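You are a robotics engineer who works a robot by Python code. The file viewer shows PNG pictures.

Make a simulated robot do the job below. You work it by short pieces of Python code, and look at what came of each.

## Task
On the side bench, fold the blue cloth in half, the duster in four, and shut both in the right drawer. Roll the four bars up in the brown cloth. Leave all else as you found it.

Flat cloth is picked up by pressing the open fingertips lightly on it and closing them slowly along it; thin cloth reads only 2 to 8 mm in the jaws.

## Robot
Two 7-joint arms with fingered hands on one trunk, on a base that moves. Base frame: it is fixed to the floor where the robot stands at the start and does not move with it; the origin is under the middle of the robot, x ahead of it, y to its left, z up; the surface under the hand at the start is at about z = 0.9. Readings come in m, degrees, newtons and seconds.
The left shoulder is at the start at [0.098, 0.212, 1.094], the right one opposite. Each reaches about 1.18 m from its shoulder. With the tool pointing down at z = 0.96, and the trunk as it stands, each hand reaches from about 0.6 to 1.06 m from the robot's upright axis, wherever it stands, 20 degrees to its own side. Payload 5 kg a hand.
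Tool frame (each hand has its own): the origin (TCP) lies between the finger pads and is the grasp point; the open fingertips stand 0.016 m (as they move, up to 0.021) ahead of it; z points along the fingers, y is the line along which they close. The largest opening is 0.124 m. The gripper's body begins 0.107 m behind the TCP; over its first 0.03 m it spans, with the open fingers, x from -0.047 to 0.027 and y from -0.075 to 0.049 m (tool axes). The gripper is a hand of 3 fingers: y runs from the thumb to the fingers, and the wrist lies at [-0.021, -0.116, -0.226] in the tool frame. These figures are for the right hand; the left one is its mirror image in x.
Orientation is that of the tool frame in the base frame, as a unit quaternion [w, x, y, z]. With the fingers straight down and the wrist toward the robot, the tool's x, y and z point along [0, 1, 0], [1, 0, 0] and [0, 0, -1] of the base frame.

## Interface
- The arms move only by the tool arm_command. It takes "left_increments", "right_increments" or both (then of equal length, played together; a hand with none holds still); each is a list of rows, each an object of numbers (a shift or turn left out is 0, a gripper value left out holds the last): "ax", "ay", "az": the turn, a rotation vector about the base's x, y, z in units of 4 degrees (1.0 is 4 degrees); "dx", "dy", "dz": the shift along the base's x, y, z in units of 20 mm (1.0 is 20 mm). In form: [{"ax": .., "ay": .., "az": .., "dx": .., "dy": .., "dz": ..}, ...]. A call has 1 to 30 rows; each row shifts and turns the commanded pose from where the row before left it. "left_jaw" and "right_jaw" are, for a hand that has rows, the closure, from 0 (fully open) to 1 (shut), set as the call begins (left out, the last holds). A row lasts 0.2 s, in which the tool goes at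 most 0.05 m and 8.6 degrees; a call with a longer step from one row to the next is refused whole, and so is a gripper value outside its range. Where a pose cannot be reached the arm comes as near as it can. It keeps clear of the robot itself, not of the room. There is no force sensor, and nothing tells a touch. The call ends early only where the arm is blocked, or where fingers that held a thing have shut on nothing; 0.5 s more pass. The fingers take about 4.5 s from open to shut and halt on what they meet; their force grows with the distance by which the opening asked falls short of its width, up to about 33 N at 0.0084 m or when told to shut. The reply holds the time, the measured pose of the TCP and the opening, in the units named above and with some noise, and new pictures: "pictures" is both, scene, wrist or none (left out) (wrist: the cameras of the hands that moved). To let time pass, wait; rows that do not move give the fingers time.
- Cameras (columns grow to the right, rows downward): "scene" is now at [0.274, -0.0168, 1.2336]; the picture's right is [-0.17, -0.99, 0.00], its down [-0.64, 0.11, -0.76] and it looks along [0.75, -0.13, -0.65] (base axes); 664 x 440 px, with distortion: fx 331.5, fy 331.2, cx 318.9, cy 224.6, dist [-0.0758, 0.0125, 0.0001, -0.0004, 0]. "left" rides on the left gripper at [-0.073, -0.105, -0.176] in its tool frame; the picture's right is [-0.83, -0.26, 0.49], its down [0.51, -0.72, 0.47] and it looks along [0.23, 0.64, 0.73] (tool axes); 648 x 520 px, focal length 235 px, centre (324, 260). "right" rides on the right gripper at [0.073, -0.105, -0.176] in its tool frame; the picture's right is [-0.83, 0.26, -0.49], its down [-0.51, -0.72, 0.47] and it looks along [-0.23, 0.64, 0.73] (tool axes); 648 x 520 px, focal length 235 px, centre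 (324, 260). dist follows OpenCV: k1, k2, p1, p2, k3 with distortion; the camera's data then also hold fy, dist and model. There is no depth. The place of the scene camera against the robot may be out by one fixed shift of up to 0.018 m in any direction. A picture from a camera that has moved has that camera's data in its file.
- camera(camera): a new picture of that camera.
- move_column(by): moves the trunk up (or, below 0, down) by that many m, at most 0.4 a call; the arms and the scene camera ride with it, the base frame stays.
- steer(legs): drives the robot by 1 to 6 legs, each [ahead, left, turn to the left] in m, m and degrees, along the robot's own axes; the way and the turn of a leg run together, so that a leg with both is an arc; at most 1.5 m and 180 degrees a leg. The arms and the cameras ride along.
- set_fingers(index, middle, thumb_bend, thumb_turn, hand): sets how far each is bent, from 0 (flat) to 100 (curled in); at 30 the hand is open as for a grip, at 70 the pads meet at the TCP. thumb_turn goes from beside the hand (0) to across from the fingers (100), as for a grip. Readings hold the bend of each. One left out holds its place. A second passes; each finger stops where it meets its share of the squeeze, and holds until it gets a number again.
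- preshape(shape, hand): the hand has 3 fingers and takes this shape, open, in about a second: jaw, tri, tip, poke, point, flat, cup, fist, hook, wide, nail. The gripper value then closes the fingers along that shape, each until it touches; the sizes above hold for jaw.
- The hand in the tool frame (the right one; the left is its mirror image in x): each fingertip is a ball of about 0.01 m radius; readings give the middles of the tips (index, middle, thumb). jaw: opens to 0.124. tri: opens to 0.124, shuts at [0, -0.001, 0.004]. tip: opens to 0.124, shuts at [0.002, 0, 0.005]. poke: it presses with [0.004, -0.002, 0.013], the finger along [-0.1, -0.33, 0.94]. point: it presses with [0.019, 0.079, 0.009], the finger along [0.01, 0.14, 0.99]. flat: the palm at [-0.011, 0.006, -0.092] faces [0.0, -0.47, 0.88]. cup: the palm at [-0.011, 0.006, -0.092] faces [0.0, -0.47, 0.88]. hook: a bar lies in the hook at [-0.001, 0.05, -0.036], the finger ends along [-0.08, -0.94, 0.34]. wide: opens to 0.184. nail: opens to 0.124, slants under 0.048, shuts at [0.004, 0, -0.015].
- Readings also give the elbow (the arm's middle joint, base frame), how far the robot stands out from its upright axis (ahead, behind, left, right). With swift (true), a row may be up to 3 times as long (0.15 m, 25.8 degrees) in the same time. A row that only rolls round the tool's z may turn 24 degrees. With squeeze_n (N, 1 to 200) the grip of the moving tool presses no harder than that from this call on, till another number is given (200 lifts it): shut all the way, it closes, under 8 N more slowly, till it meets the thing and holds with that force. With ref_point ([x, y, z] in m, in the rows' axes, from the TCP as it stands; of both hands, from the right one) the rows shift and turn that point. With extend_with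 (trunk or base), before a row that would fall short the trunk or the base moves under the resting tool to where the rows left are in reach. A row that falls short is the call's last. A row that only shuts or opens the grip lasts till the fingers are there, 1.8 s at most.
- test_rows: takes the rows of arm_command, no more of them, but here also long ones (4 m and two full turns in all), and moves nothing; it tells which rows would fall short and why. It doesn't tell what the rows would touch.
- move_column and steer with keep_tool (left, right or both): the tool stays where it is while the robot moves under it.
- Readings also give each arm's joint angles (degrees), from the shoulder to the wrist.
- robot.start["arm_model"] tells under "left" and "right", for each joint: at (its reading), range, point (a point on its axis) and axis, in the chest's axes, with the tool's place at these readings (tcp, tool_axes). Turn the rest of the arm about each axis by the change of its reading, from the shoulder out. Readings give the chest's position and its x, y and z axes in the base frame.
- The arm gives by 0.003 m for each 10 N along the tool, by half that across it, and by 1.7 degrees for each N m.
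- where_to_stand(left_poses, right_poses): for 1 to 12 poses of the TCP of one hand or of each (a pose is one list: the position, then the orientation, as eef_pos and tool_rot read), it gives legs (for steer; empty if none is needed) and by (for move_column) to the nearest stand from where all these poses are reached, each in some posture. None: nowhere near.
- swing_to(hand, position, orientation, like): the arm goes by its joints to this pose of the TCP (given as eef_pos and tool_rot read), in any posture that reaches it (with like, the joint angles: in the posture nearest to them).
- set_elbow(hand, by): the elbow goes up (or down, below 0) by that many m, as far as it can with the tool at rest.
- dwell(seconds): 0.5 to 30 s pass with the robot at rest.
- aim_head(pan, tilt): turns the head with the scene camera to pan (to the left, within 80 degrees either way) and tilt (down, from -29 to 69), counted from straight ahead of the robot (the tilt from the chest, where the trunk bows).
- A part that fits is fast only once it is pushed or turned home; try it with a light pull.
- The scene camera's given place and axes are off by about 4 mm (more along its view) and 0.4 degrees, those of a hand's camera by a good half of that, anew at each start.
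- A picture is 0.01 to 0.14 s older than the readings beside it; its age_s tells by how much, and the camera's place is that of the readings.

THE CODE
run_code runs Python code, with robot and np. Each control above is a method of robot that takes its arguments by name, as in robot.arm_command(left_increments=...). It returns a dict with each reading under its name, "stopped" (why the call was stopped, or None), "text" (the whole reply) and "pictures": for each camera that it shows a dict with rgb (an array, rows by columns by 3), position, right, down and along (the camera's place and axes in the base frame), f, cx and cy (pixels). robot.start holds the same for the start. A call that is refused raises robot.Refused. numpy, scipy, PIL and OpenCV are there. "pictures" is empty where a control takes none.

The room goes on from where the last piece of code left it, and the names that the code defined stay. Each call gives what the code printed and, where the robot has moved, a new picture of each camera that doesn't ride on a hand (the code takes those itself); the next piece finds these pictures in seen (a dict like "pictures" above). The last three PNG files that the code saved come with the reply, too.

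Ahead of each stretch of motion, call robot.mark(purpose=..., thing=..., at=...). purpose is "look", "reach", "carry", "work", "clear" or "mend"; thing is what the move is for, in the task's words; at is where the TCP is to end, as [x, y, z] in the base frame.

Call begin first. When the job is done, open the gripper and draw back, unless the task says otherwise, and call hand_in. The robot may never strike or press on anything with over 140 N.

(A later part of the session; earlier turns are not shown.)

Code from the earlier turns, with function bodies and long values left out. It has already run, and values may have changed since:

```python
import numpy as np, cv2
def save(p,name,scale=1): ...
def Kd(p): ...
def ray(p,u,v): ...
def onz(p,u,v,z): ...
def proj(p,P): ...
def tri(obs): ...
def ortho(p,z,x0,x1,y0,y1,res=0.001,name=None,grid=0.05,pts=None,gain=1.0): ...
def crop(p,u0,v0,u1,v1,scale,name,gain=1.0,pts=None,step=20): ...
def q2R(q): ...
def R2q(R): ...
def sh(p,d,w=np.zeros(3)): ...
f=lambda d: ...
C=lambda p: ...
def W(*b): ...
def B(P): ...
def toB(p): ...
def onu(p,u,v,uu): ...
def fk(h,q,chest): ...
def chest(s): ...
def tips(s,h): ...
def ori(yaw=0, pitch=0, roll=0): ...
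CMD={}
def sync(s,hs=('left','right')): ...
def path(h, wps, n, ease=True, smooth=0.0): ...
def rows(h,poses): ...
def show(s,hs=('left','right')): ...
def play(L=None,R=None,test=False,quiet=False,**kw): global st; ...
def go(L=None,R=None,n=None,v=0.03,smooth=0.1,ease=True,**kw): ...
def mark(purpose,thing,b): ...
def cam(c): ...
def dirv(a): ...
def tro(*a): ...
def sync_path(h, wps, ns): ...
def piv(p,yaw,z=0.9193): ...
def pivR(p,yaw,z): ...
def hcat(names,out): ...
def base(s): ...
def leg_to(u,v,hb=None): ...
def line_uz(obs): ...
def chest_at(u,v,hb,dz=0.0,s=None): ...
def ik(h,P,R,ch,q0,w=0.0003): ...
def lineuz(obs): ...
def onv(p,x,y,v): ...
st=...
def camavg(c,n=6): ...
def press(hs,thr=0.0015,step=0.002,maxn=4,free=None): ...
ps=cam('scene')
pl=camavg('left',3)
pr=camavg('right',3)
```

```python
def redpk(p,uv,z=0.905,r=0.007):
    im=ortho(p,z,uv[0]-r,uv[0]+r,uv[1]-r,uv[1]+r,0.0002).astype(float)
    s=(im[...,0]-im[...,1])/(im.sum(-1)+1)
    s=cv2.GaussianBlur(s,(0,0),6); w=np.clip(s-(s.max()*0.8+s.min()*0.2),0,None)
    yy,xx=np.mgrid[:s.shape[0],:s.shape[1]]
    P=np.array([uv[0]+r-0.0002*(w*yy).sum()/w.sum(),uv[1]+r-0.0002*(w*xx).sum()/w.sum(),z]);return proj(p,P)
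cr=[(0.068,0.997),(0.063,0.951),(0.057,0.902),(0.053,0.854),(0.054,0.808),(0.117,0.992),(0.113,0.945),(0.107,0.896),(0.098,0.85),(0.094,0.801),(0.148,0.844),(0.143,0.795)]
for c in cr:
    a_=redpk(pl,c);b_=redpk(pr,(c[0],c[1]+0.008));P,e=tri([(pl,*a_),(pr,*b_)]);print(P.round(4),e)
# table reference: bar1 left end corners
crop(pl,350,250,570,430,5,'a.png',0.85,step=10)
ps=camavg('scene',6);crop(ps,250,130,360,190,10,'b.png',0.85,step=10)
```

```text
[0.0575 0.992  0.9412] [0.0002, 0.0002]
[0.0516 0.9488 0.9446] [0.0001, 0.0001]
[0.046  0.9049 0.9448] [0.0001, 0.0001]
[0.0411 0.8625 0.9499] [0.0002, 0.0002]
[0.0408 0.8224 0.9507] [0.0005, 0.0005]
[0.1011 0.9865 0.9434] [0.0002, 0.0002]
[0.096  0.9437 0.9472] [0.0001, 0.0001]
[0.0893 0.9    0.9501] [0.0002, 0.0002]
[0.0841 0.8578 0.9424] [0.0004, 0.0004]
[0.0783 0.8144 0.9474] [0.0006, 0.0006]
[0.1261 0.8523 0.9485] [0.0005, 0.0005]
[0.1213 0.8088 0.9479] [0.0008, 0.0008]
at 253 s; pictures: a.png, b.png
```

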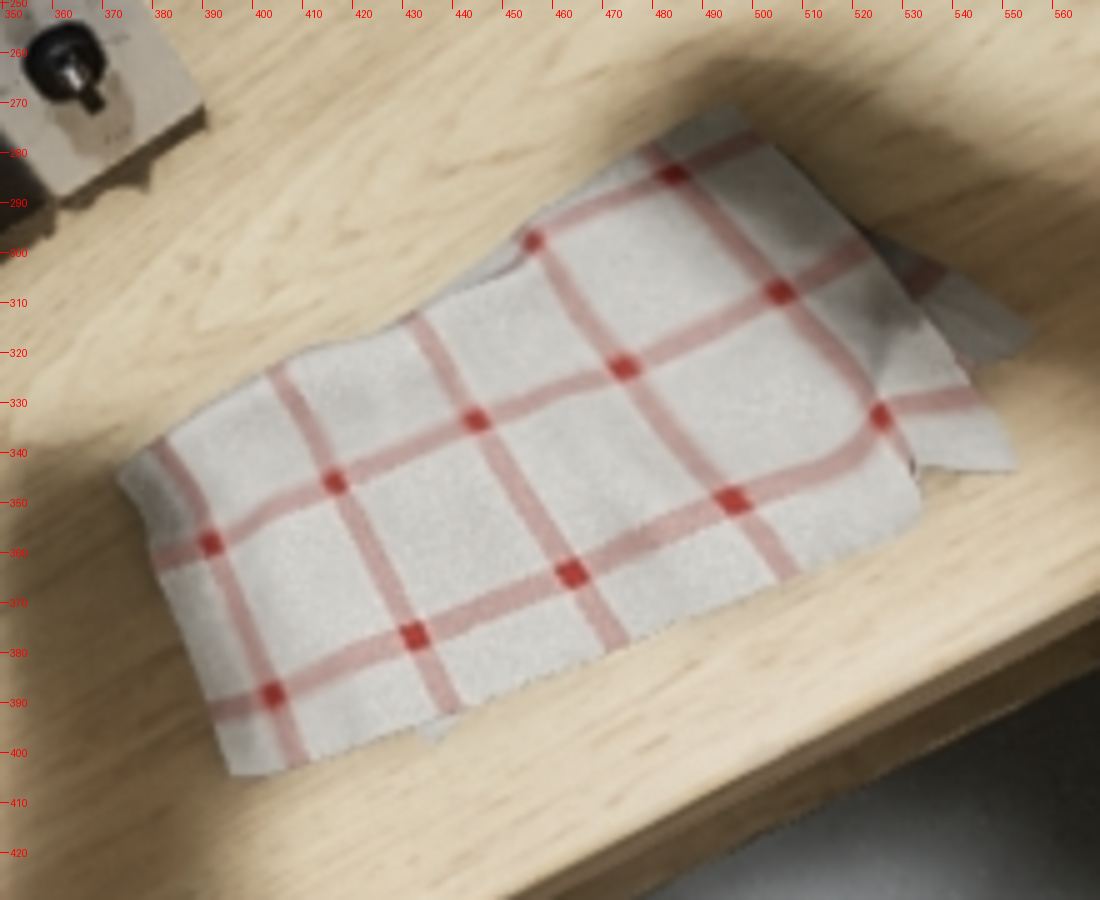

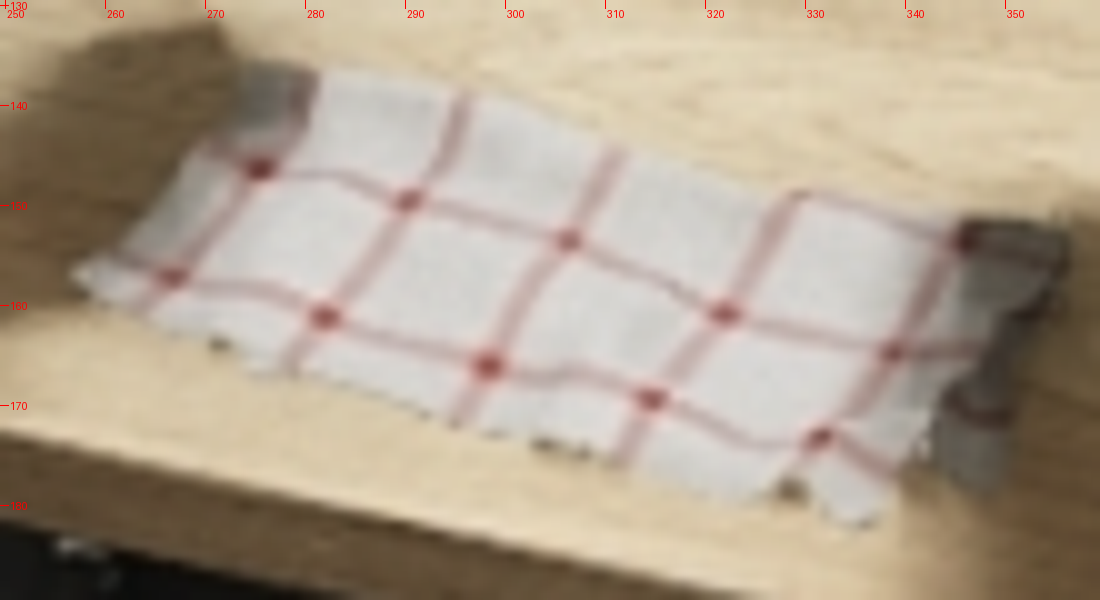

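```python
mark('mend','duster',(0.151,0.988,0.915))
go(L=[((0.145,0.988,0.98),ori(-6,-2)),((0.151,0.988,0.935),ori(-6,-4)),((0.151,0.988,0.915),None)],R=[((0.142,0.803,0.98),ori(6,-2)),((0.147,0.803,0.937),ori(6,-4)),((0.147,0.803,0.917),None)],n=13,left_jaw=0.68,right_jaw=0.68)
press(['left','right'],free={'left':-0.0003,'right':0.0005})
print(B(tips(st,'left')),B(tips(st,'right')))
pl=cam('left');pr=cam('right')
crop(pl,250,220,450,420,5,'a.png',0.9);crop(pr,200,220,400,420,5,'b.png',1.3)
```

```text
left B [0.1517 0.9883 0.916 ] err [0.7328 0.3352 1.    ] deg 0.1 w 0.0399 q [94.0, 32.4, -93.5, 58.9, 77.9, -44.4, 15.8] elb [-0.3647  1.1159  1.252 ]
right B [0.1471 0.8024 0.9172] err [ 0.117  -0.6264  0.2   ] deg 0.2 w 0.0391 q [73.0, 6.8, -52.2, 62.7, 22.6, -75.8, 45.2] elb [-0.2499  0.4478  1.1   ]
left B [0.1517 0.9882 0.9159] err [0.6508 0.2199 2.9   ] deg 0.3 w 0.0399 q [93.9, 32.4, -93.4, 58.9, 77.8, -44.2, 15.8] elb [-0.3657  1.1156  1.2519]
right B [0.1471 0.8033 0.9163] err [0.0658 0.2777 1.3   ] deg 0.4 w 0.0391 q [73.0, 6.7, -52.3, 62.5, 22.5, -75.5, 45.3] elb [-0.2502  0.4487  1.0998]
right B [0.1472 0.8029 0.9159] err [ 0.231  -0.1001  2.9   ] deg 0.6 w 0.0391 q [72.9, 6.8, -52.2, 62.6, 22.3, -75.3, 45.5] elb [-0.2501  0.4477  1.0992]
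[[0.1805 0.9769 0.9086]
 [0.182  0.9994 0.9087]
 [0.1205 0.9926 0.9149]] [[0.1744 0.8152 0.91  ]
 [0.1771 0.7905 0.9093]
 [0.1165 0.7989 0.9141]]
at 258 s; pictures: scene, a.png, b.png
```

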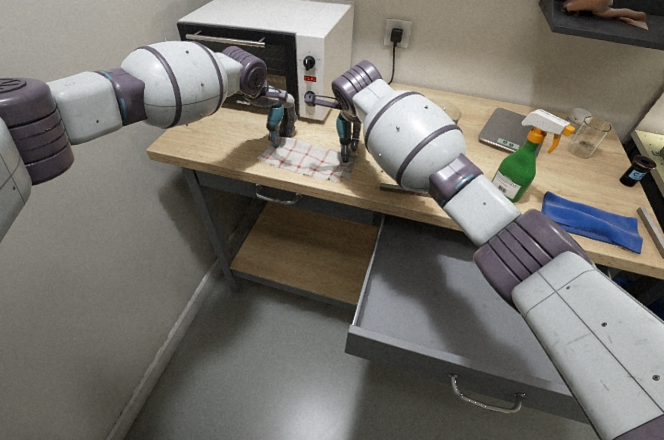

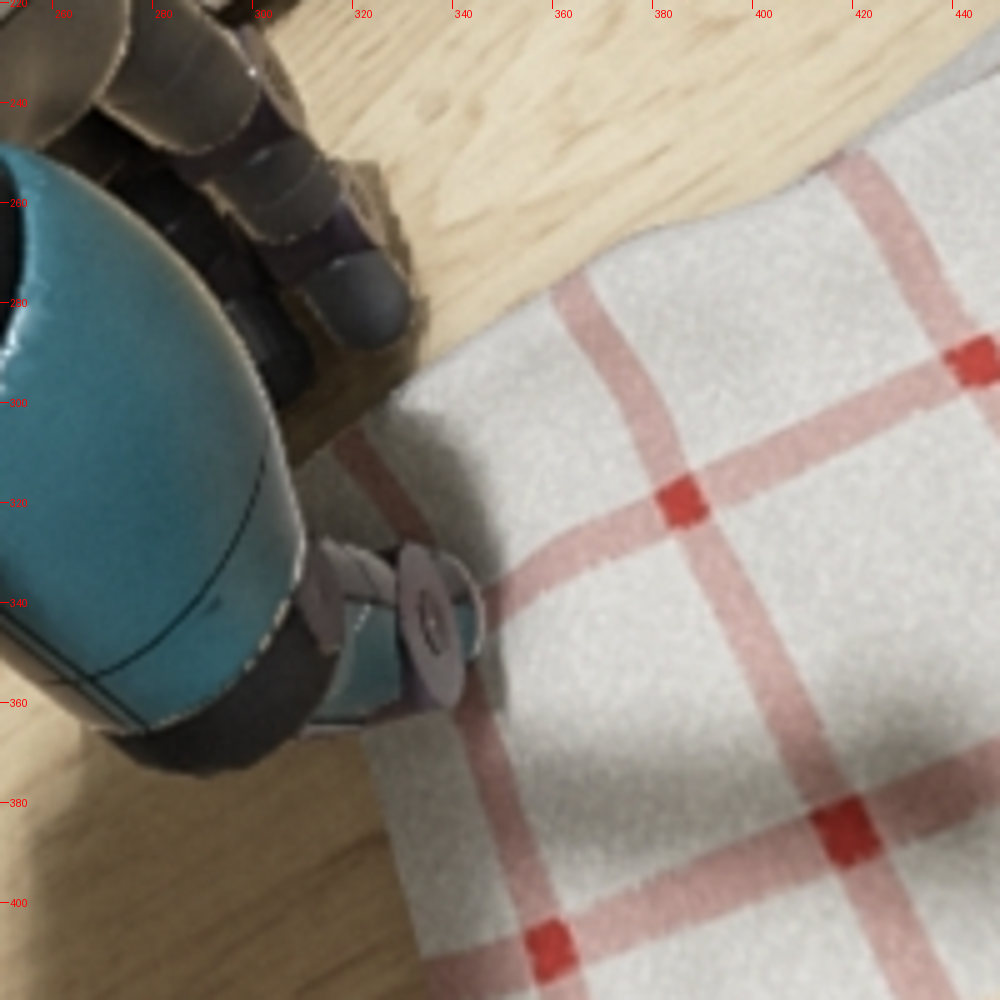

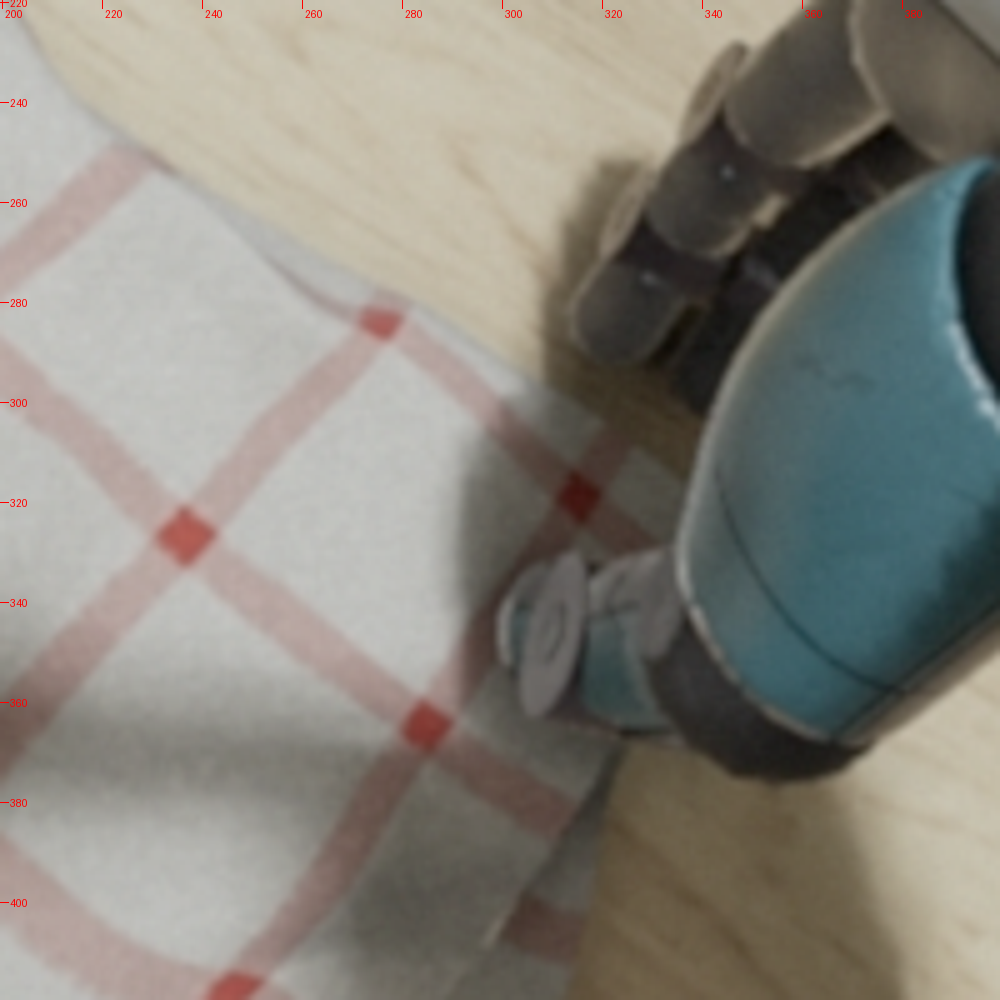

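```python
play(L=[CMD['left']]*9,R=[CMD['right']]*9,left_jaw=1.0,right_jaw=1.0)
mark('mend','duster',(0.12,0.988,0.97))
go(L=[((0.14,0.989,0.94),None),((0.125,0.989,0.965),None)],R=[((0.137,0.802,0.941),None),((0.123,0.802,0.966),None)],n=4,ease=False)
pl=cam('left');pr=cam('right');ps=cam('scene')
crop(pl,250,220,550,470,3.5,'a.png',0.9);crop(pr,100,220,400,470,3.5,'b.png',1.3);crop(ps,240,100,380,200,7,'c.png')
```

```text
left B [0.1509 0.9893 0.9149] err [-0.1405  1.3034  1.9   ] deg 0.1 w 0.0 q [94.0, 32.5, -93.5, 59.0, 77.7, -44.4, 16.0] elb [-0.3658  1.1167  1.252 ]
right B [0.1471 0.8033 0.9154] err [0.0658 0.2777 2.4   ] deg 0.3 w 0.0 q [73.0, 6.7, -52.2, 62.4, 22.5, -75.5, 45.2] elb [-0.2502  0.4486  1.1   ]
left B [0.1248 0.9897 0.9653] err [-0.1657  0.6773  0.3   ] deg 0.1 w 0.0 q [97.5, 37.5, -93.8, 68.6, 75.8, -47.9, 21.0] elb [-0.3886  1.1495  1.2799]
right B [0.1226 0.8014 0.9657] err [-0.36   -0.6137 -0.3   ] deg 0.3 w 0.0 q [73.3, 8.5, -51.0, 70.9, 22.9, -82.8, 46.5] elb [-0.2466  0.433   1.1022]
at 263 s; pictures: scene, a.png, b.png, c.png
```

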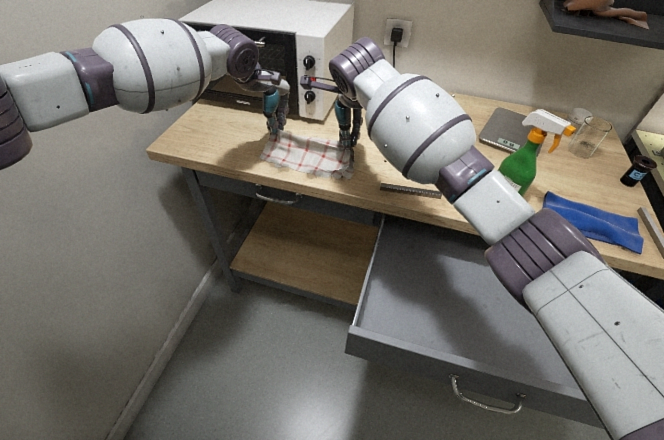

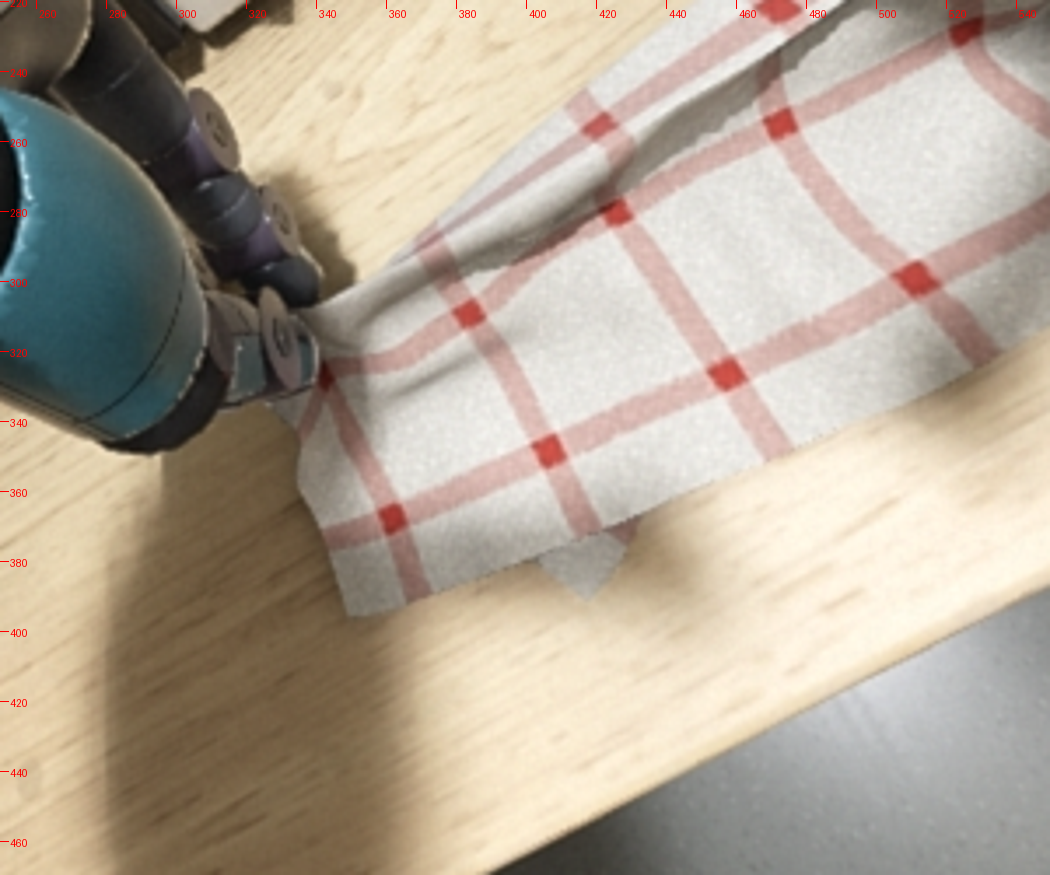

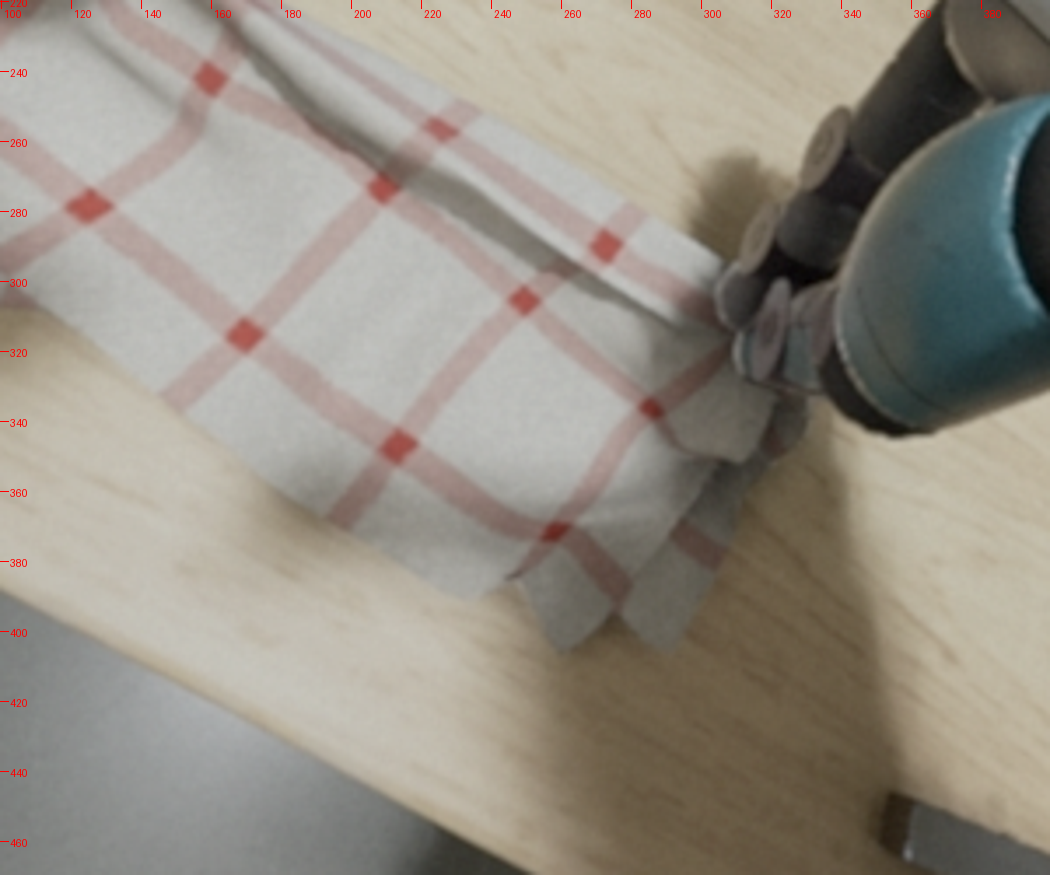

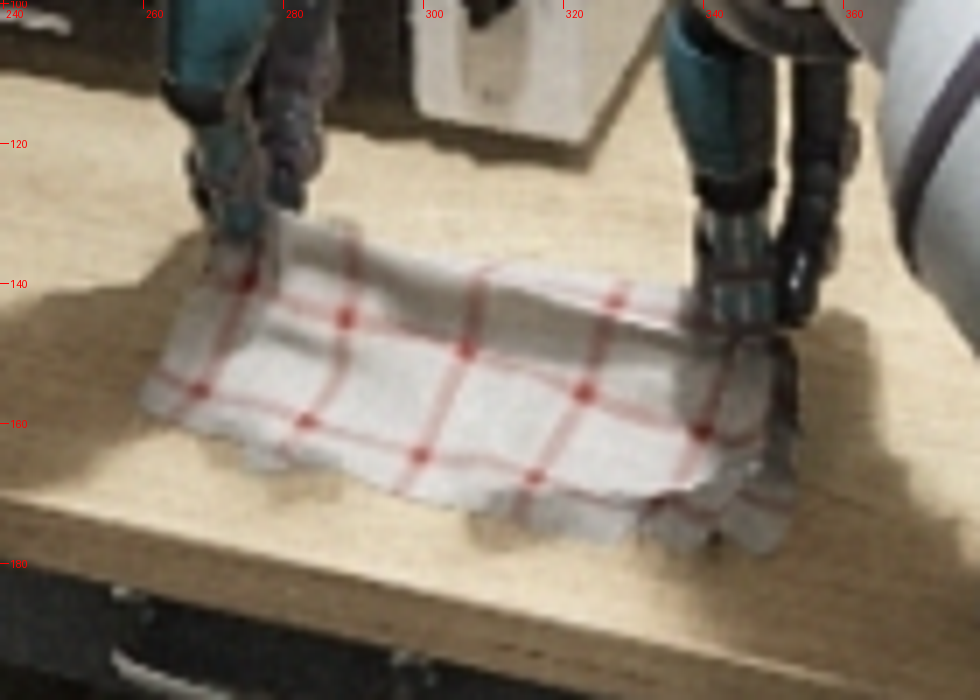

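```python
mark('mend','duster',(0.05,0.97,1.05))
go(L=[((0.085,0.985,1.01),None),((0.04,0.965,1.05),ori(-6,0))],R=[((0.083,0.796,1.011),None),((0.04,0.776,1.051),ori(6,0))],n=8)
pl=cam('left');pr=cam('right');ps=cam('scene')
crop(pl,250,200,550,450,3.5,'a.png',0.9);crop(pr,100,200,400,450,3.5,'b.png',1.3);crop(ps,240,80,380,200,7,'c.png')
```

```text
left B [0.04   0.9662 1.0494] err [-0.0462  1.2241 -0.6   ] deg 0.3 w 0.0 q [103.0, 49.3, -93.5, 92.7, 67.3, -52.4, 35.8] elb [-0.4585  1.2145  1.319 ]
right B [0.0402 0.776  1.0504] err [ 0.2129  0.0146 -0.6   ] deg 0.3 w 0.0 q [71.7, 14.8, -50.2, 93.6, 22.7, -96.4, 52.3] elb [-0.2506  0.3795  1.0941]
at 266 s; pictures: scene, a.png, b.png, c.png
```

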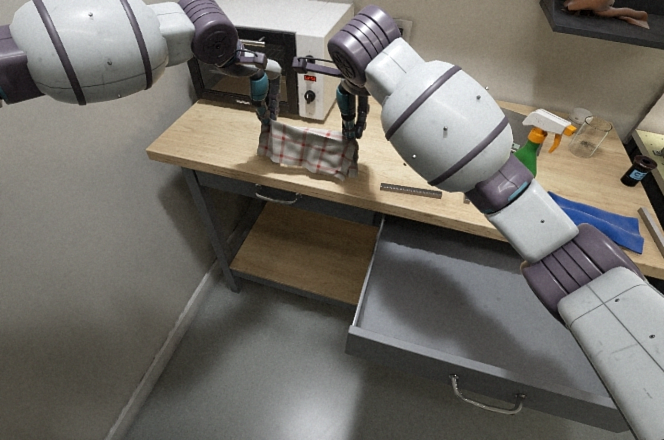

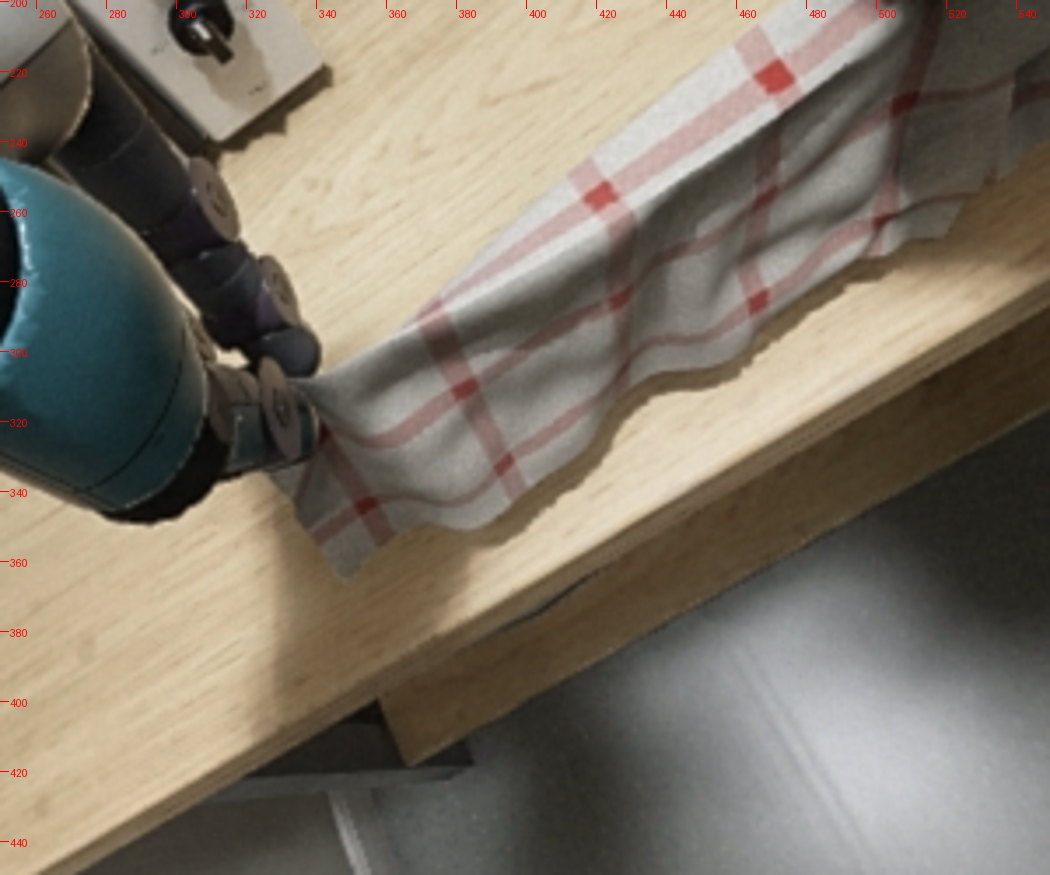

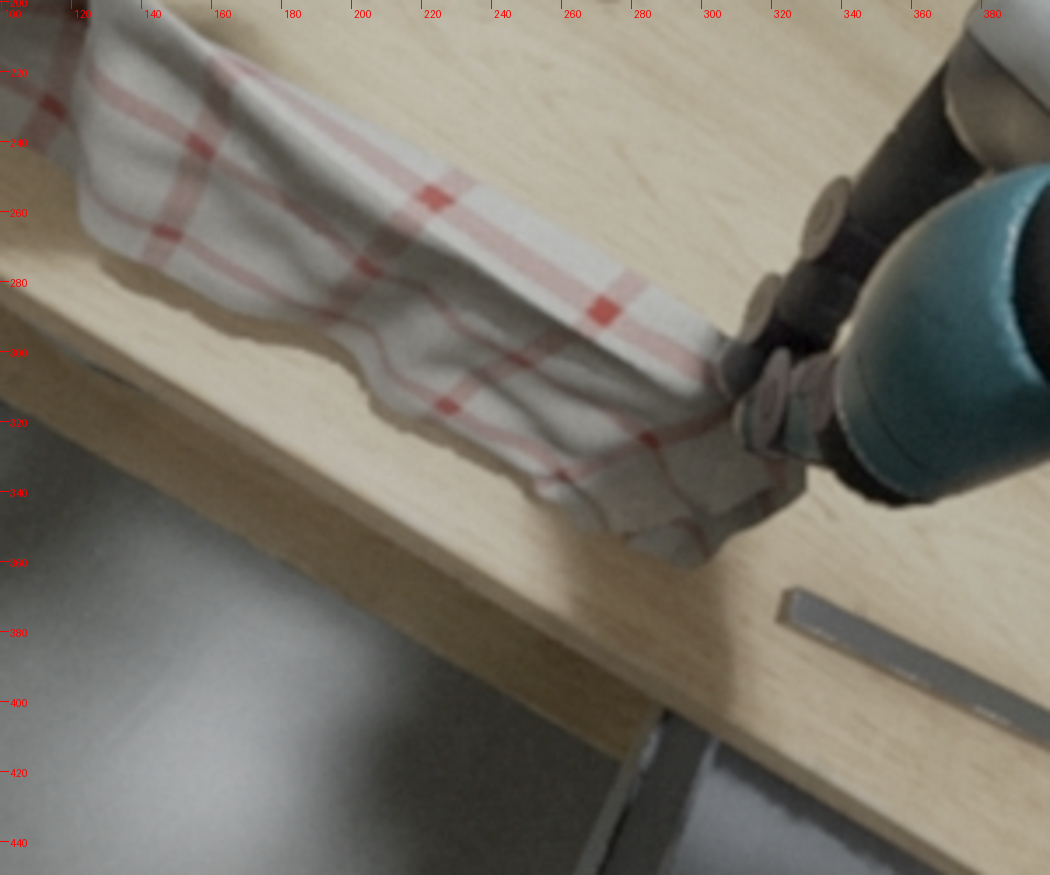

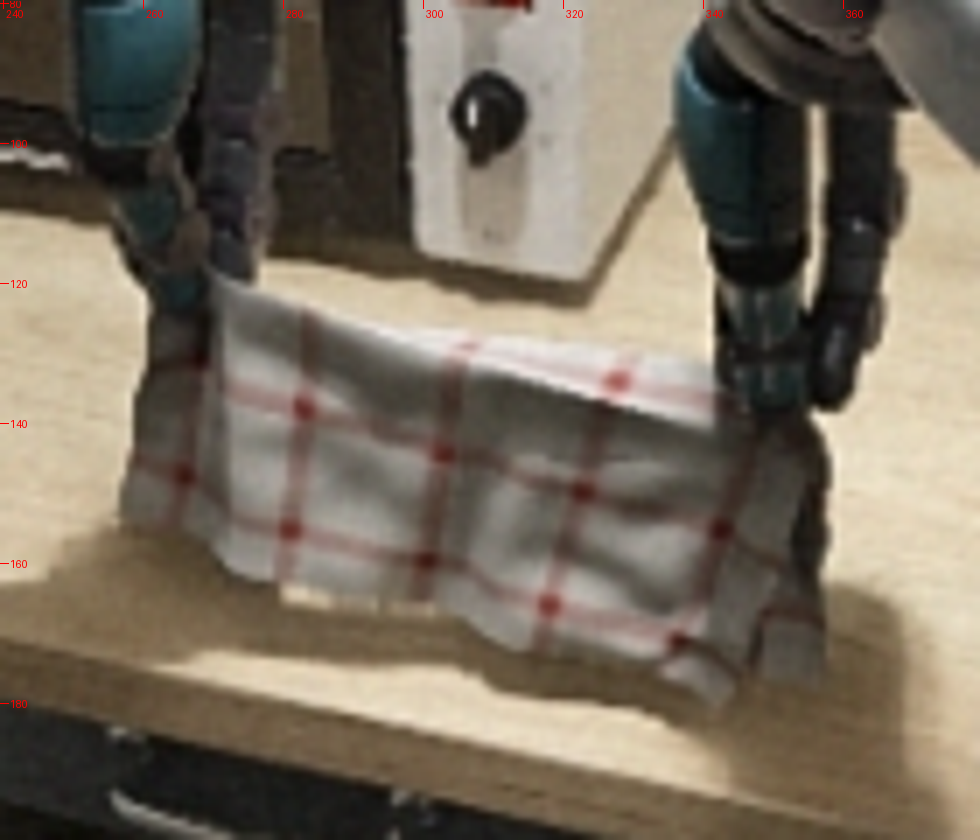

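```python
mark('mend','duster',(0.05,0.935,0.927))
def two(wps,vl,vr,yaw=6,dzr=0.0):
    return [((u,vl,z),ori(-yaw,p)) for u,z,p in wps],[((u,vr,z+dzr),ori(yaw,p)) for u,z,p in wps]
L,R=two([(0.12,1.045,12),(0.178,1.025,20)],0.935,0.746)
go(L=L,R=R,n=9,smooth=0.2)
L,R=two([(0.17,1.0,20),(0.13,0.987,22),(0.065,0.938,30),(0.048,0.927,30)],0.935,0.746,dzr=0.002)
go(L=L,R=R,n=13,smooth=0.08)
pl=camavg('left',2);pr=camavg('right',2);ps=cam('scene')
crop(pl,250,130,550,380,3.5,'a.png',0.9);crop(pr,100,130,400,380,3.5,'b.png',1.3);crop(ps,250,110,390,210,7,'c.png')
```

```text
left B [0.1782 0.9363 1.0246] err [ 0.16    1.3078 -0.4   ] deg 0.3 w 0.0 q [94.9, 39.4, -90.0, 78.1, 45.5, -32.8, 46.0] elb [-0.4018  1.1603  1.2659]
right B [0.1779 0.7466 1.0245] err [-0.0752  0.6233 -0.5   ] deg 0.2 w 0.0 q [70.8, 17.6, -52.7, 82.9, 7.8, -70.4, 53.2] elb [-0.2548  0.3567  1.0911]
left B [0.0485 0.9356 0.9267] err [ 0.4668  0.614  -0.3   ] deg 0.2 w 0.0 q [70.7, 51.2, -76.0, 98.7, 3.3, -32.4, 72.2] elb [-0.5254  1.2144  1.1571]
right B [0.0484 0.7459 0.9284] err [ 0.4455 -0.1358 -0.6   ] deg 0.3 w 0.0 q [55.2, 22.7, -58.7, 100.6, -15.0, -71.3, 67.5] elb [-0.338   0.3029  1.0001]
at 271 s; pictures: scene, a.png, b.png, c.png
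```

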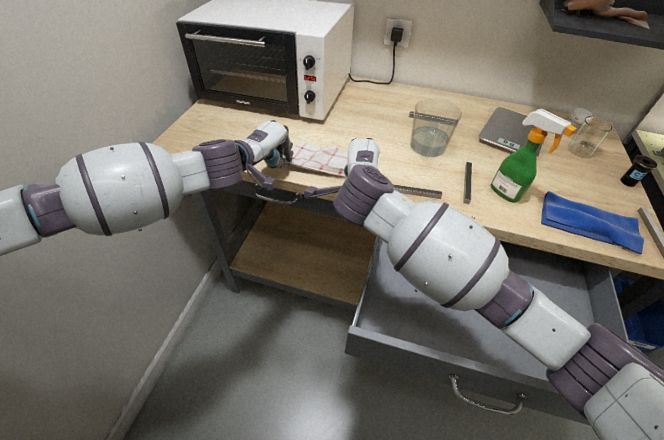

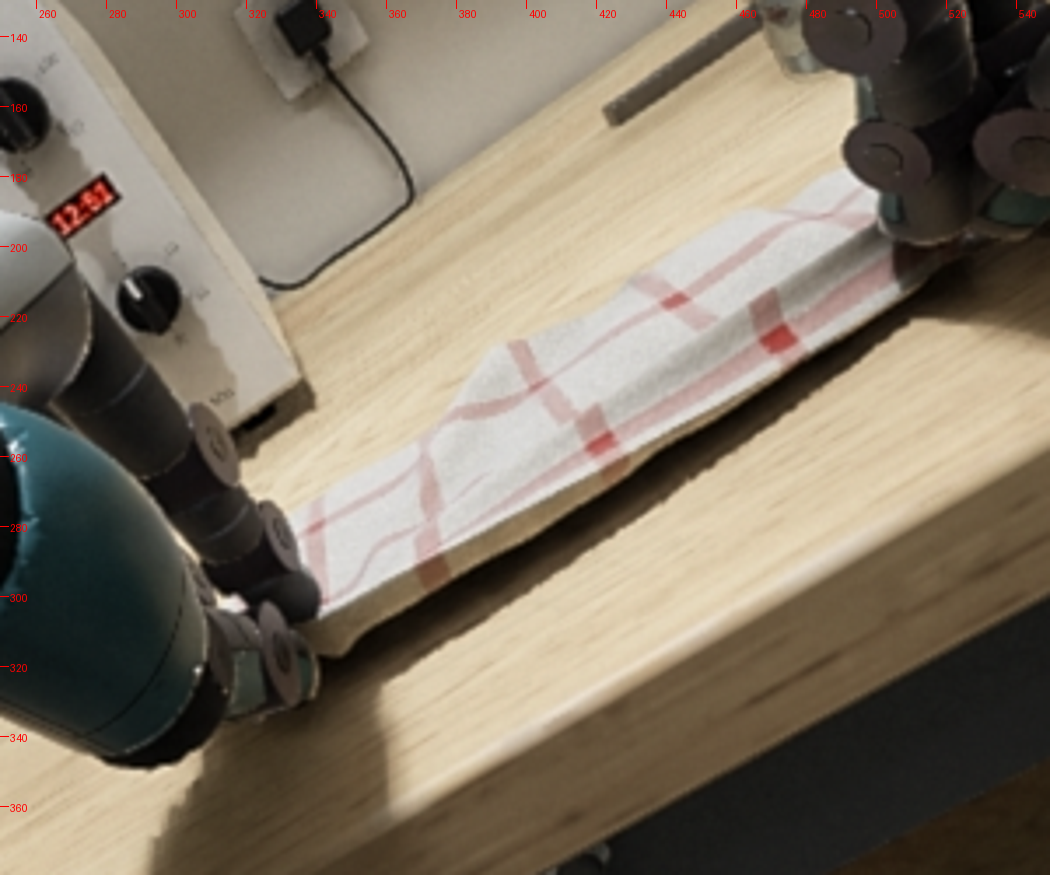

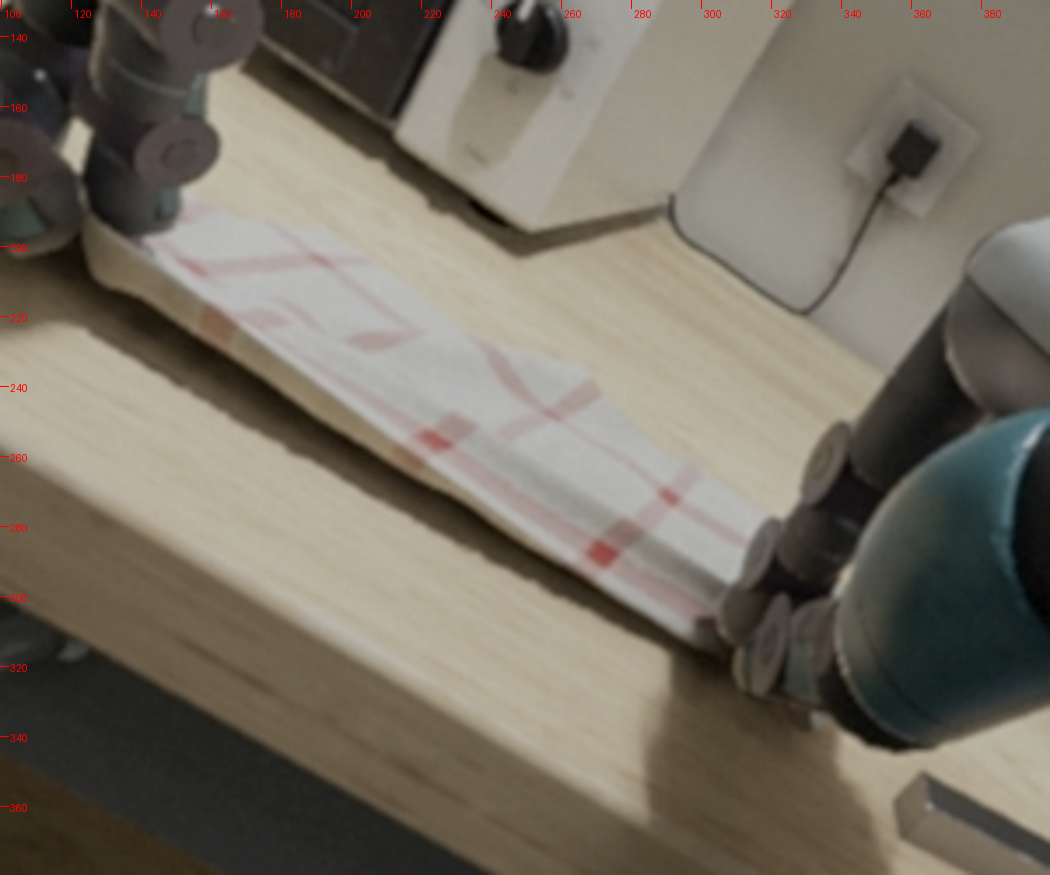

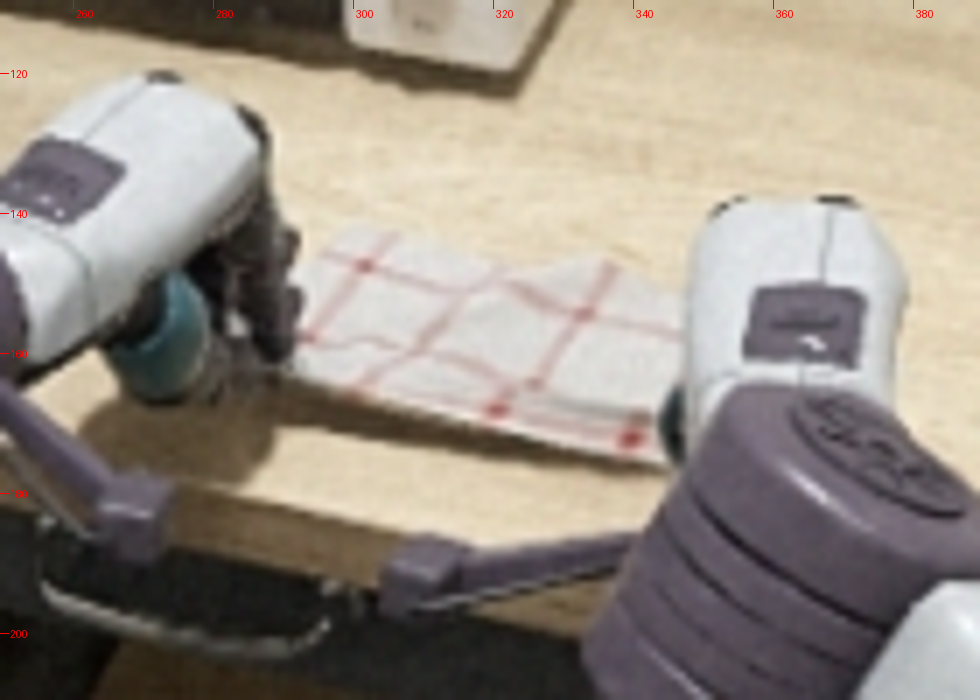

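```python
mark('clear','duster',(0.10,0.93,1.0))
play(L=[CMD['left']]*3,R=[CMD['right']]*3,left_jaw=0.78,right_jaw=0.78,quiet=True)
mark('reach','duster',(0.11,0.92,1.0))
go(L=[((0.033,0.937,0.965),ori(-10,24)),((0.10,0.925,1.0),ori(-62,0))],R=[((0.033,0.744,0.966),ori(10,24)),((0.05,0.755,1.0),ori(62,0))],n=14,smooth=0.2,left_jaw=0.68,right_jaw=0.68)
pl=camavg('left',3);pr=camavg('right',3);ps=camavg('scene',3)
ortho(pl,0.905,-0.02,0.22,0.68,1.02,0.0003,'a.png',grid=0.02)
ortho(pr,0.905,-0.02,0.22,0.68,1.02,0.0003,'b.png',grid=0.02,gain=1.3)
crop(ps,260,110,400,210,7,'c.png')
```

```text
left B [0.1    0.9259 0.9996] err [ 0.0096  0.8559 -0.4   ] deg 0.3 w 0.0391 q [101.9, 33.4, -98.0, 59.2, 123.9, -56.4, -58.5] elb [-0.3621  1.1242  1.3041]
right B [0.0504 0.7554 0.9991] err [ 0.3822  0.4198 -0.9   ] deg 0.1 w 0.0396 q [78.7, 27.2, -61.9, 85.1, 66.3, -64.6, -3.2] elb [-0.2366  0.2856  1.1521]
at 276 s; pictures: scene, a.png, b.png, c.png
```

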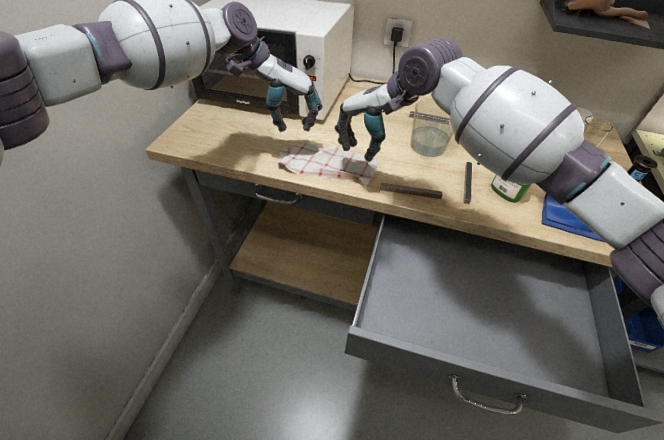

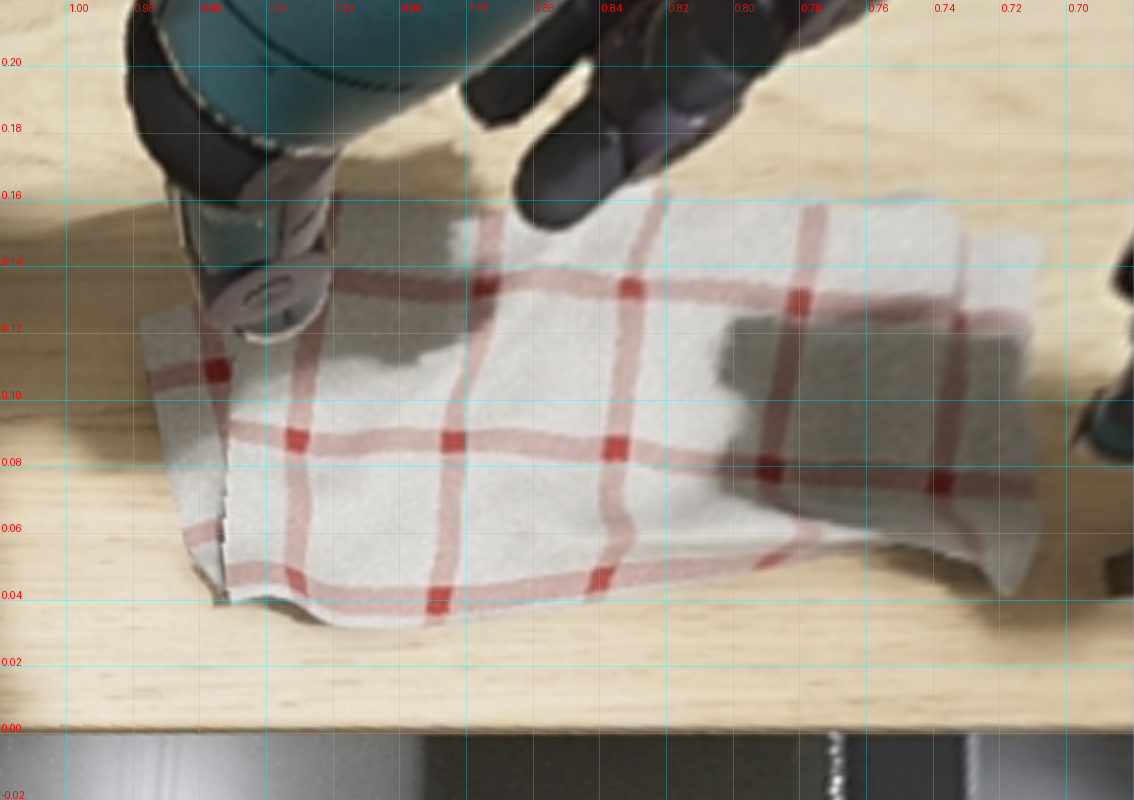

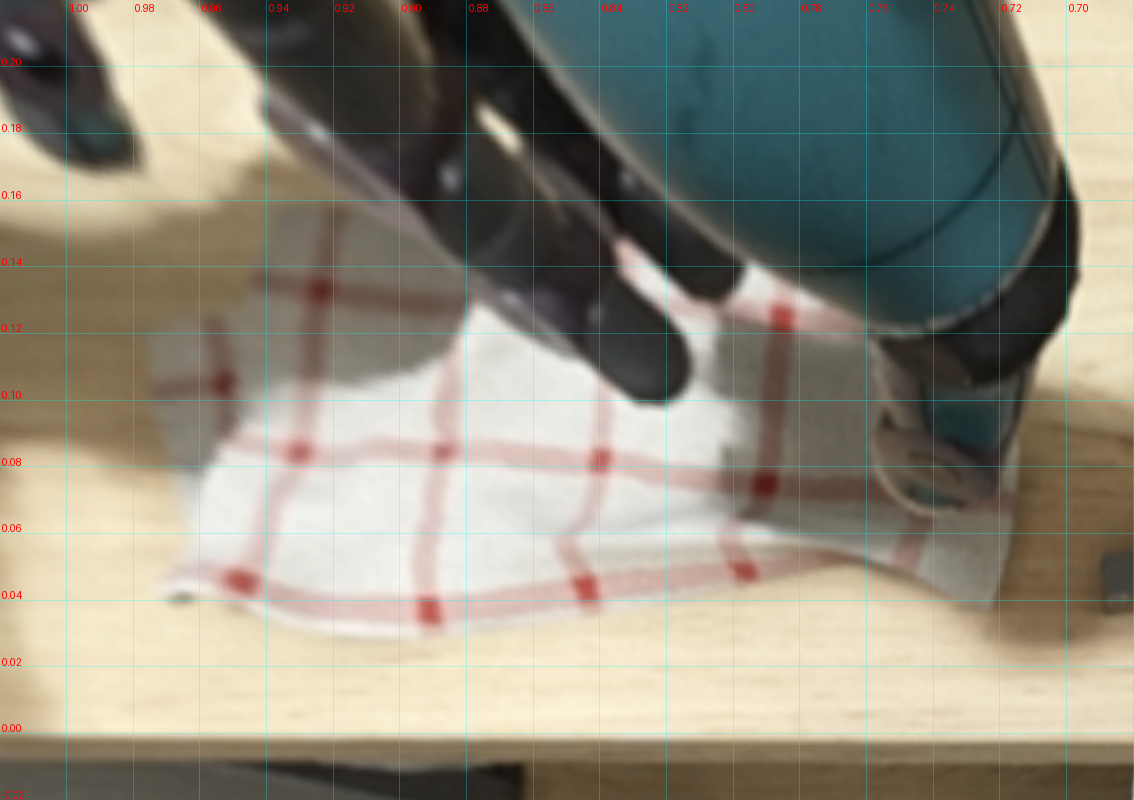

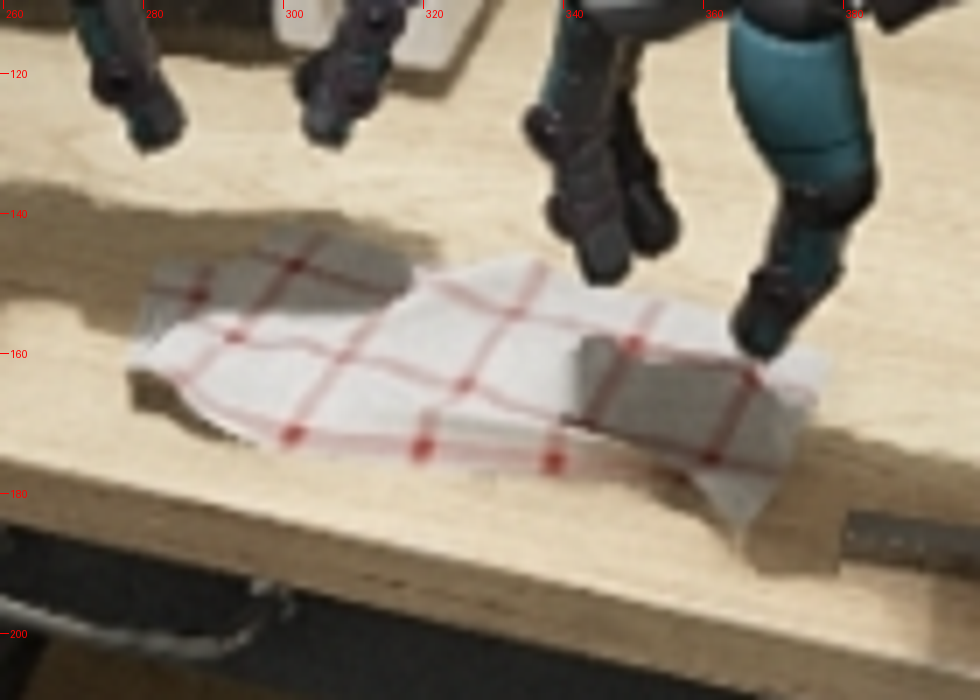

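```python
mark('mend','duster',(0.15,0.92,0.914))
go(L=[((0.14,0.92,0.975),ori(-20,-2)),((0.151,0.92,0.94),ori(-6,-3)),((0.151,0.92,0.914),None)],R=[((0.125,0.73,0.975),ori(20,-2)),((0.141,0.727,0.94),ori(4,-2)),((0.141,0.727,0.914),None)],n=14,smooth=0.12)
press(['left','right'],free={'left':-0.0003,'right':-0.0003})
print(B(tips(st,'left')),B(tips(st,'right')))
pl=cam('left');pr=cam('right')
crop(pl,250,220,450,420,5,'a.png',0.9);crop(pr,200,220,400,420,5,'b.png',1.3)
```

```text
left B [0.1505 0.9213 0.9153] err [-0.5269  1.2906  1.3   ] deg 0.3 w 0.0392 q [108.7, 25.9, -123.9, 64.0, 90.0, -30.7, 30.3] elb [-0.328   1.0785  1.3408]
right B [0.1416 0.7277 0.9151] err [0.5657 0.7085 1.1   ] deg 0.2 w 0.0398 q [75.8, 19.0, -63.4, 73.2, 30.4, -73.8, 54.6] elb [-0.2389  0.351   1.1211]
right B [0.1419 0.7285 0.9149] err [0.9422 1.4819 2.9   ] deg 0.3 w 0.041 q [75.8, 19.0, -63.4, 73.2, 30.3, -73.7, 54.6] elb [-0.2388  0.3511  1.1199]
left B [0.1511 0.9211 0.9148] err [0.1147 1.0946 2.8   ] deg 0.5 w 0.0393 q [108.6, 26.0, -123.8, 63.9, 89.9, -30.4, 30.3] elb [-0.3281  1.0784  1.3399]
[[0.1787 0.9103 0.9088]
 [0.1828 0.9334 0.908 ]
 [0.1209 0.9248 0.9138]] [[0.1696 0.7385 0.9086]
 [0.1713 0.7148 0.9091]
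 [0.1105 0.7266 0.9129]]
at 281 s; pictures: scene, a.png, b.png
```

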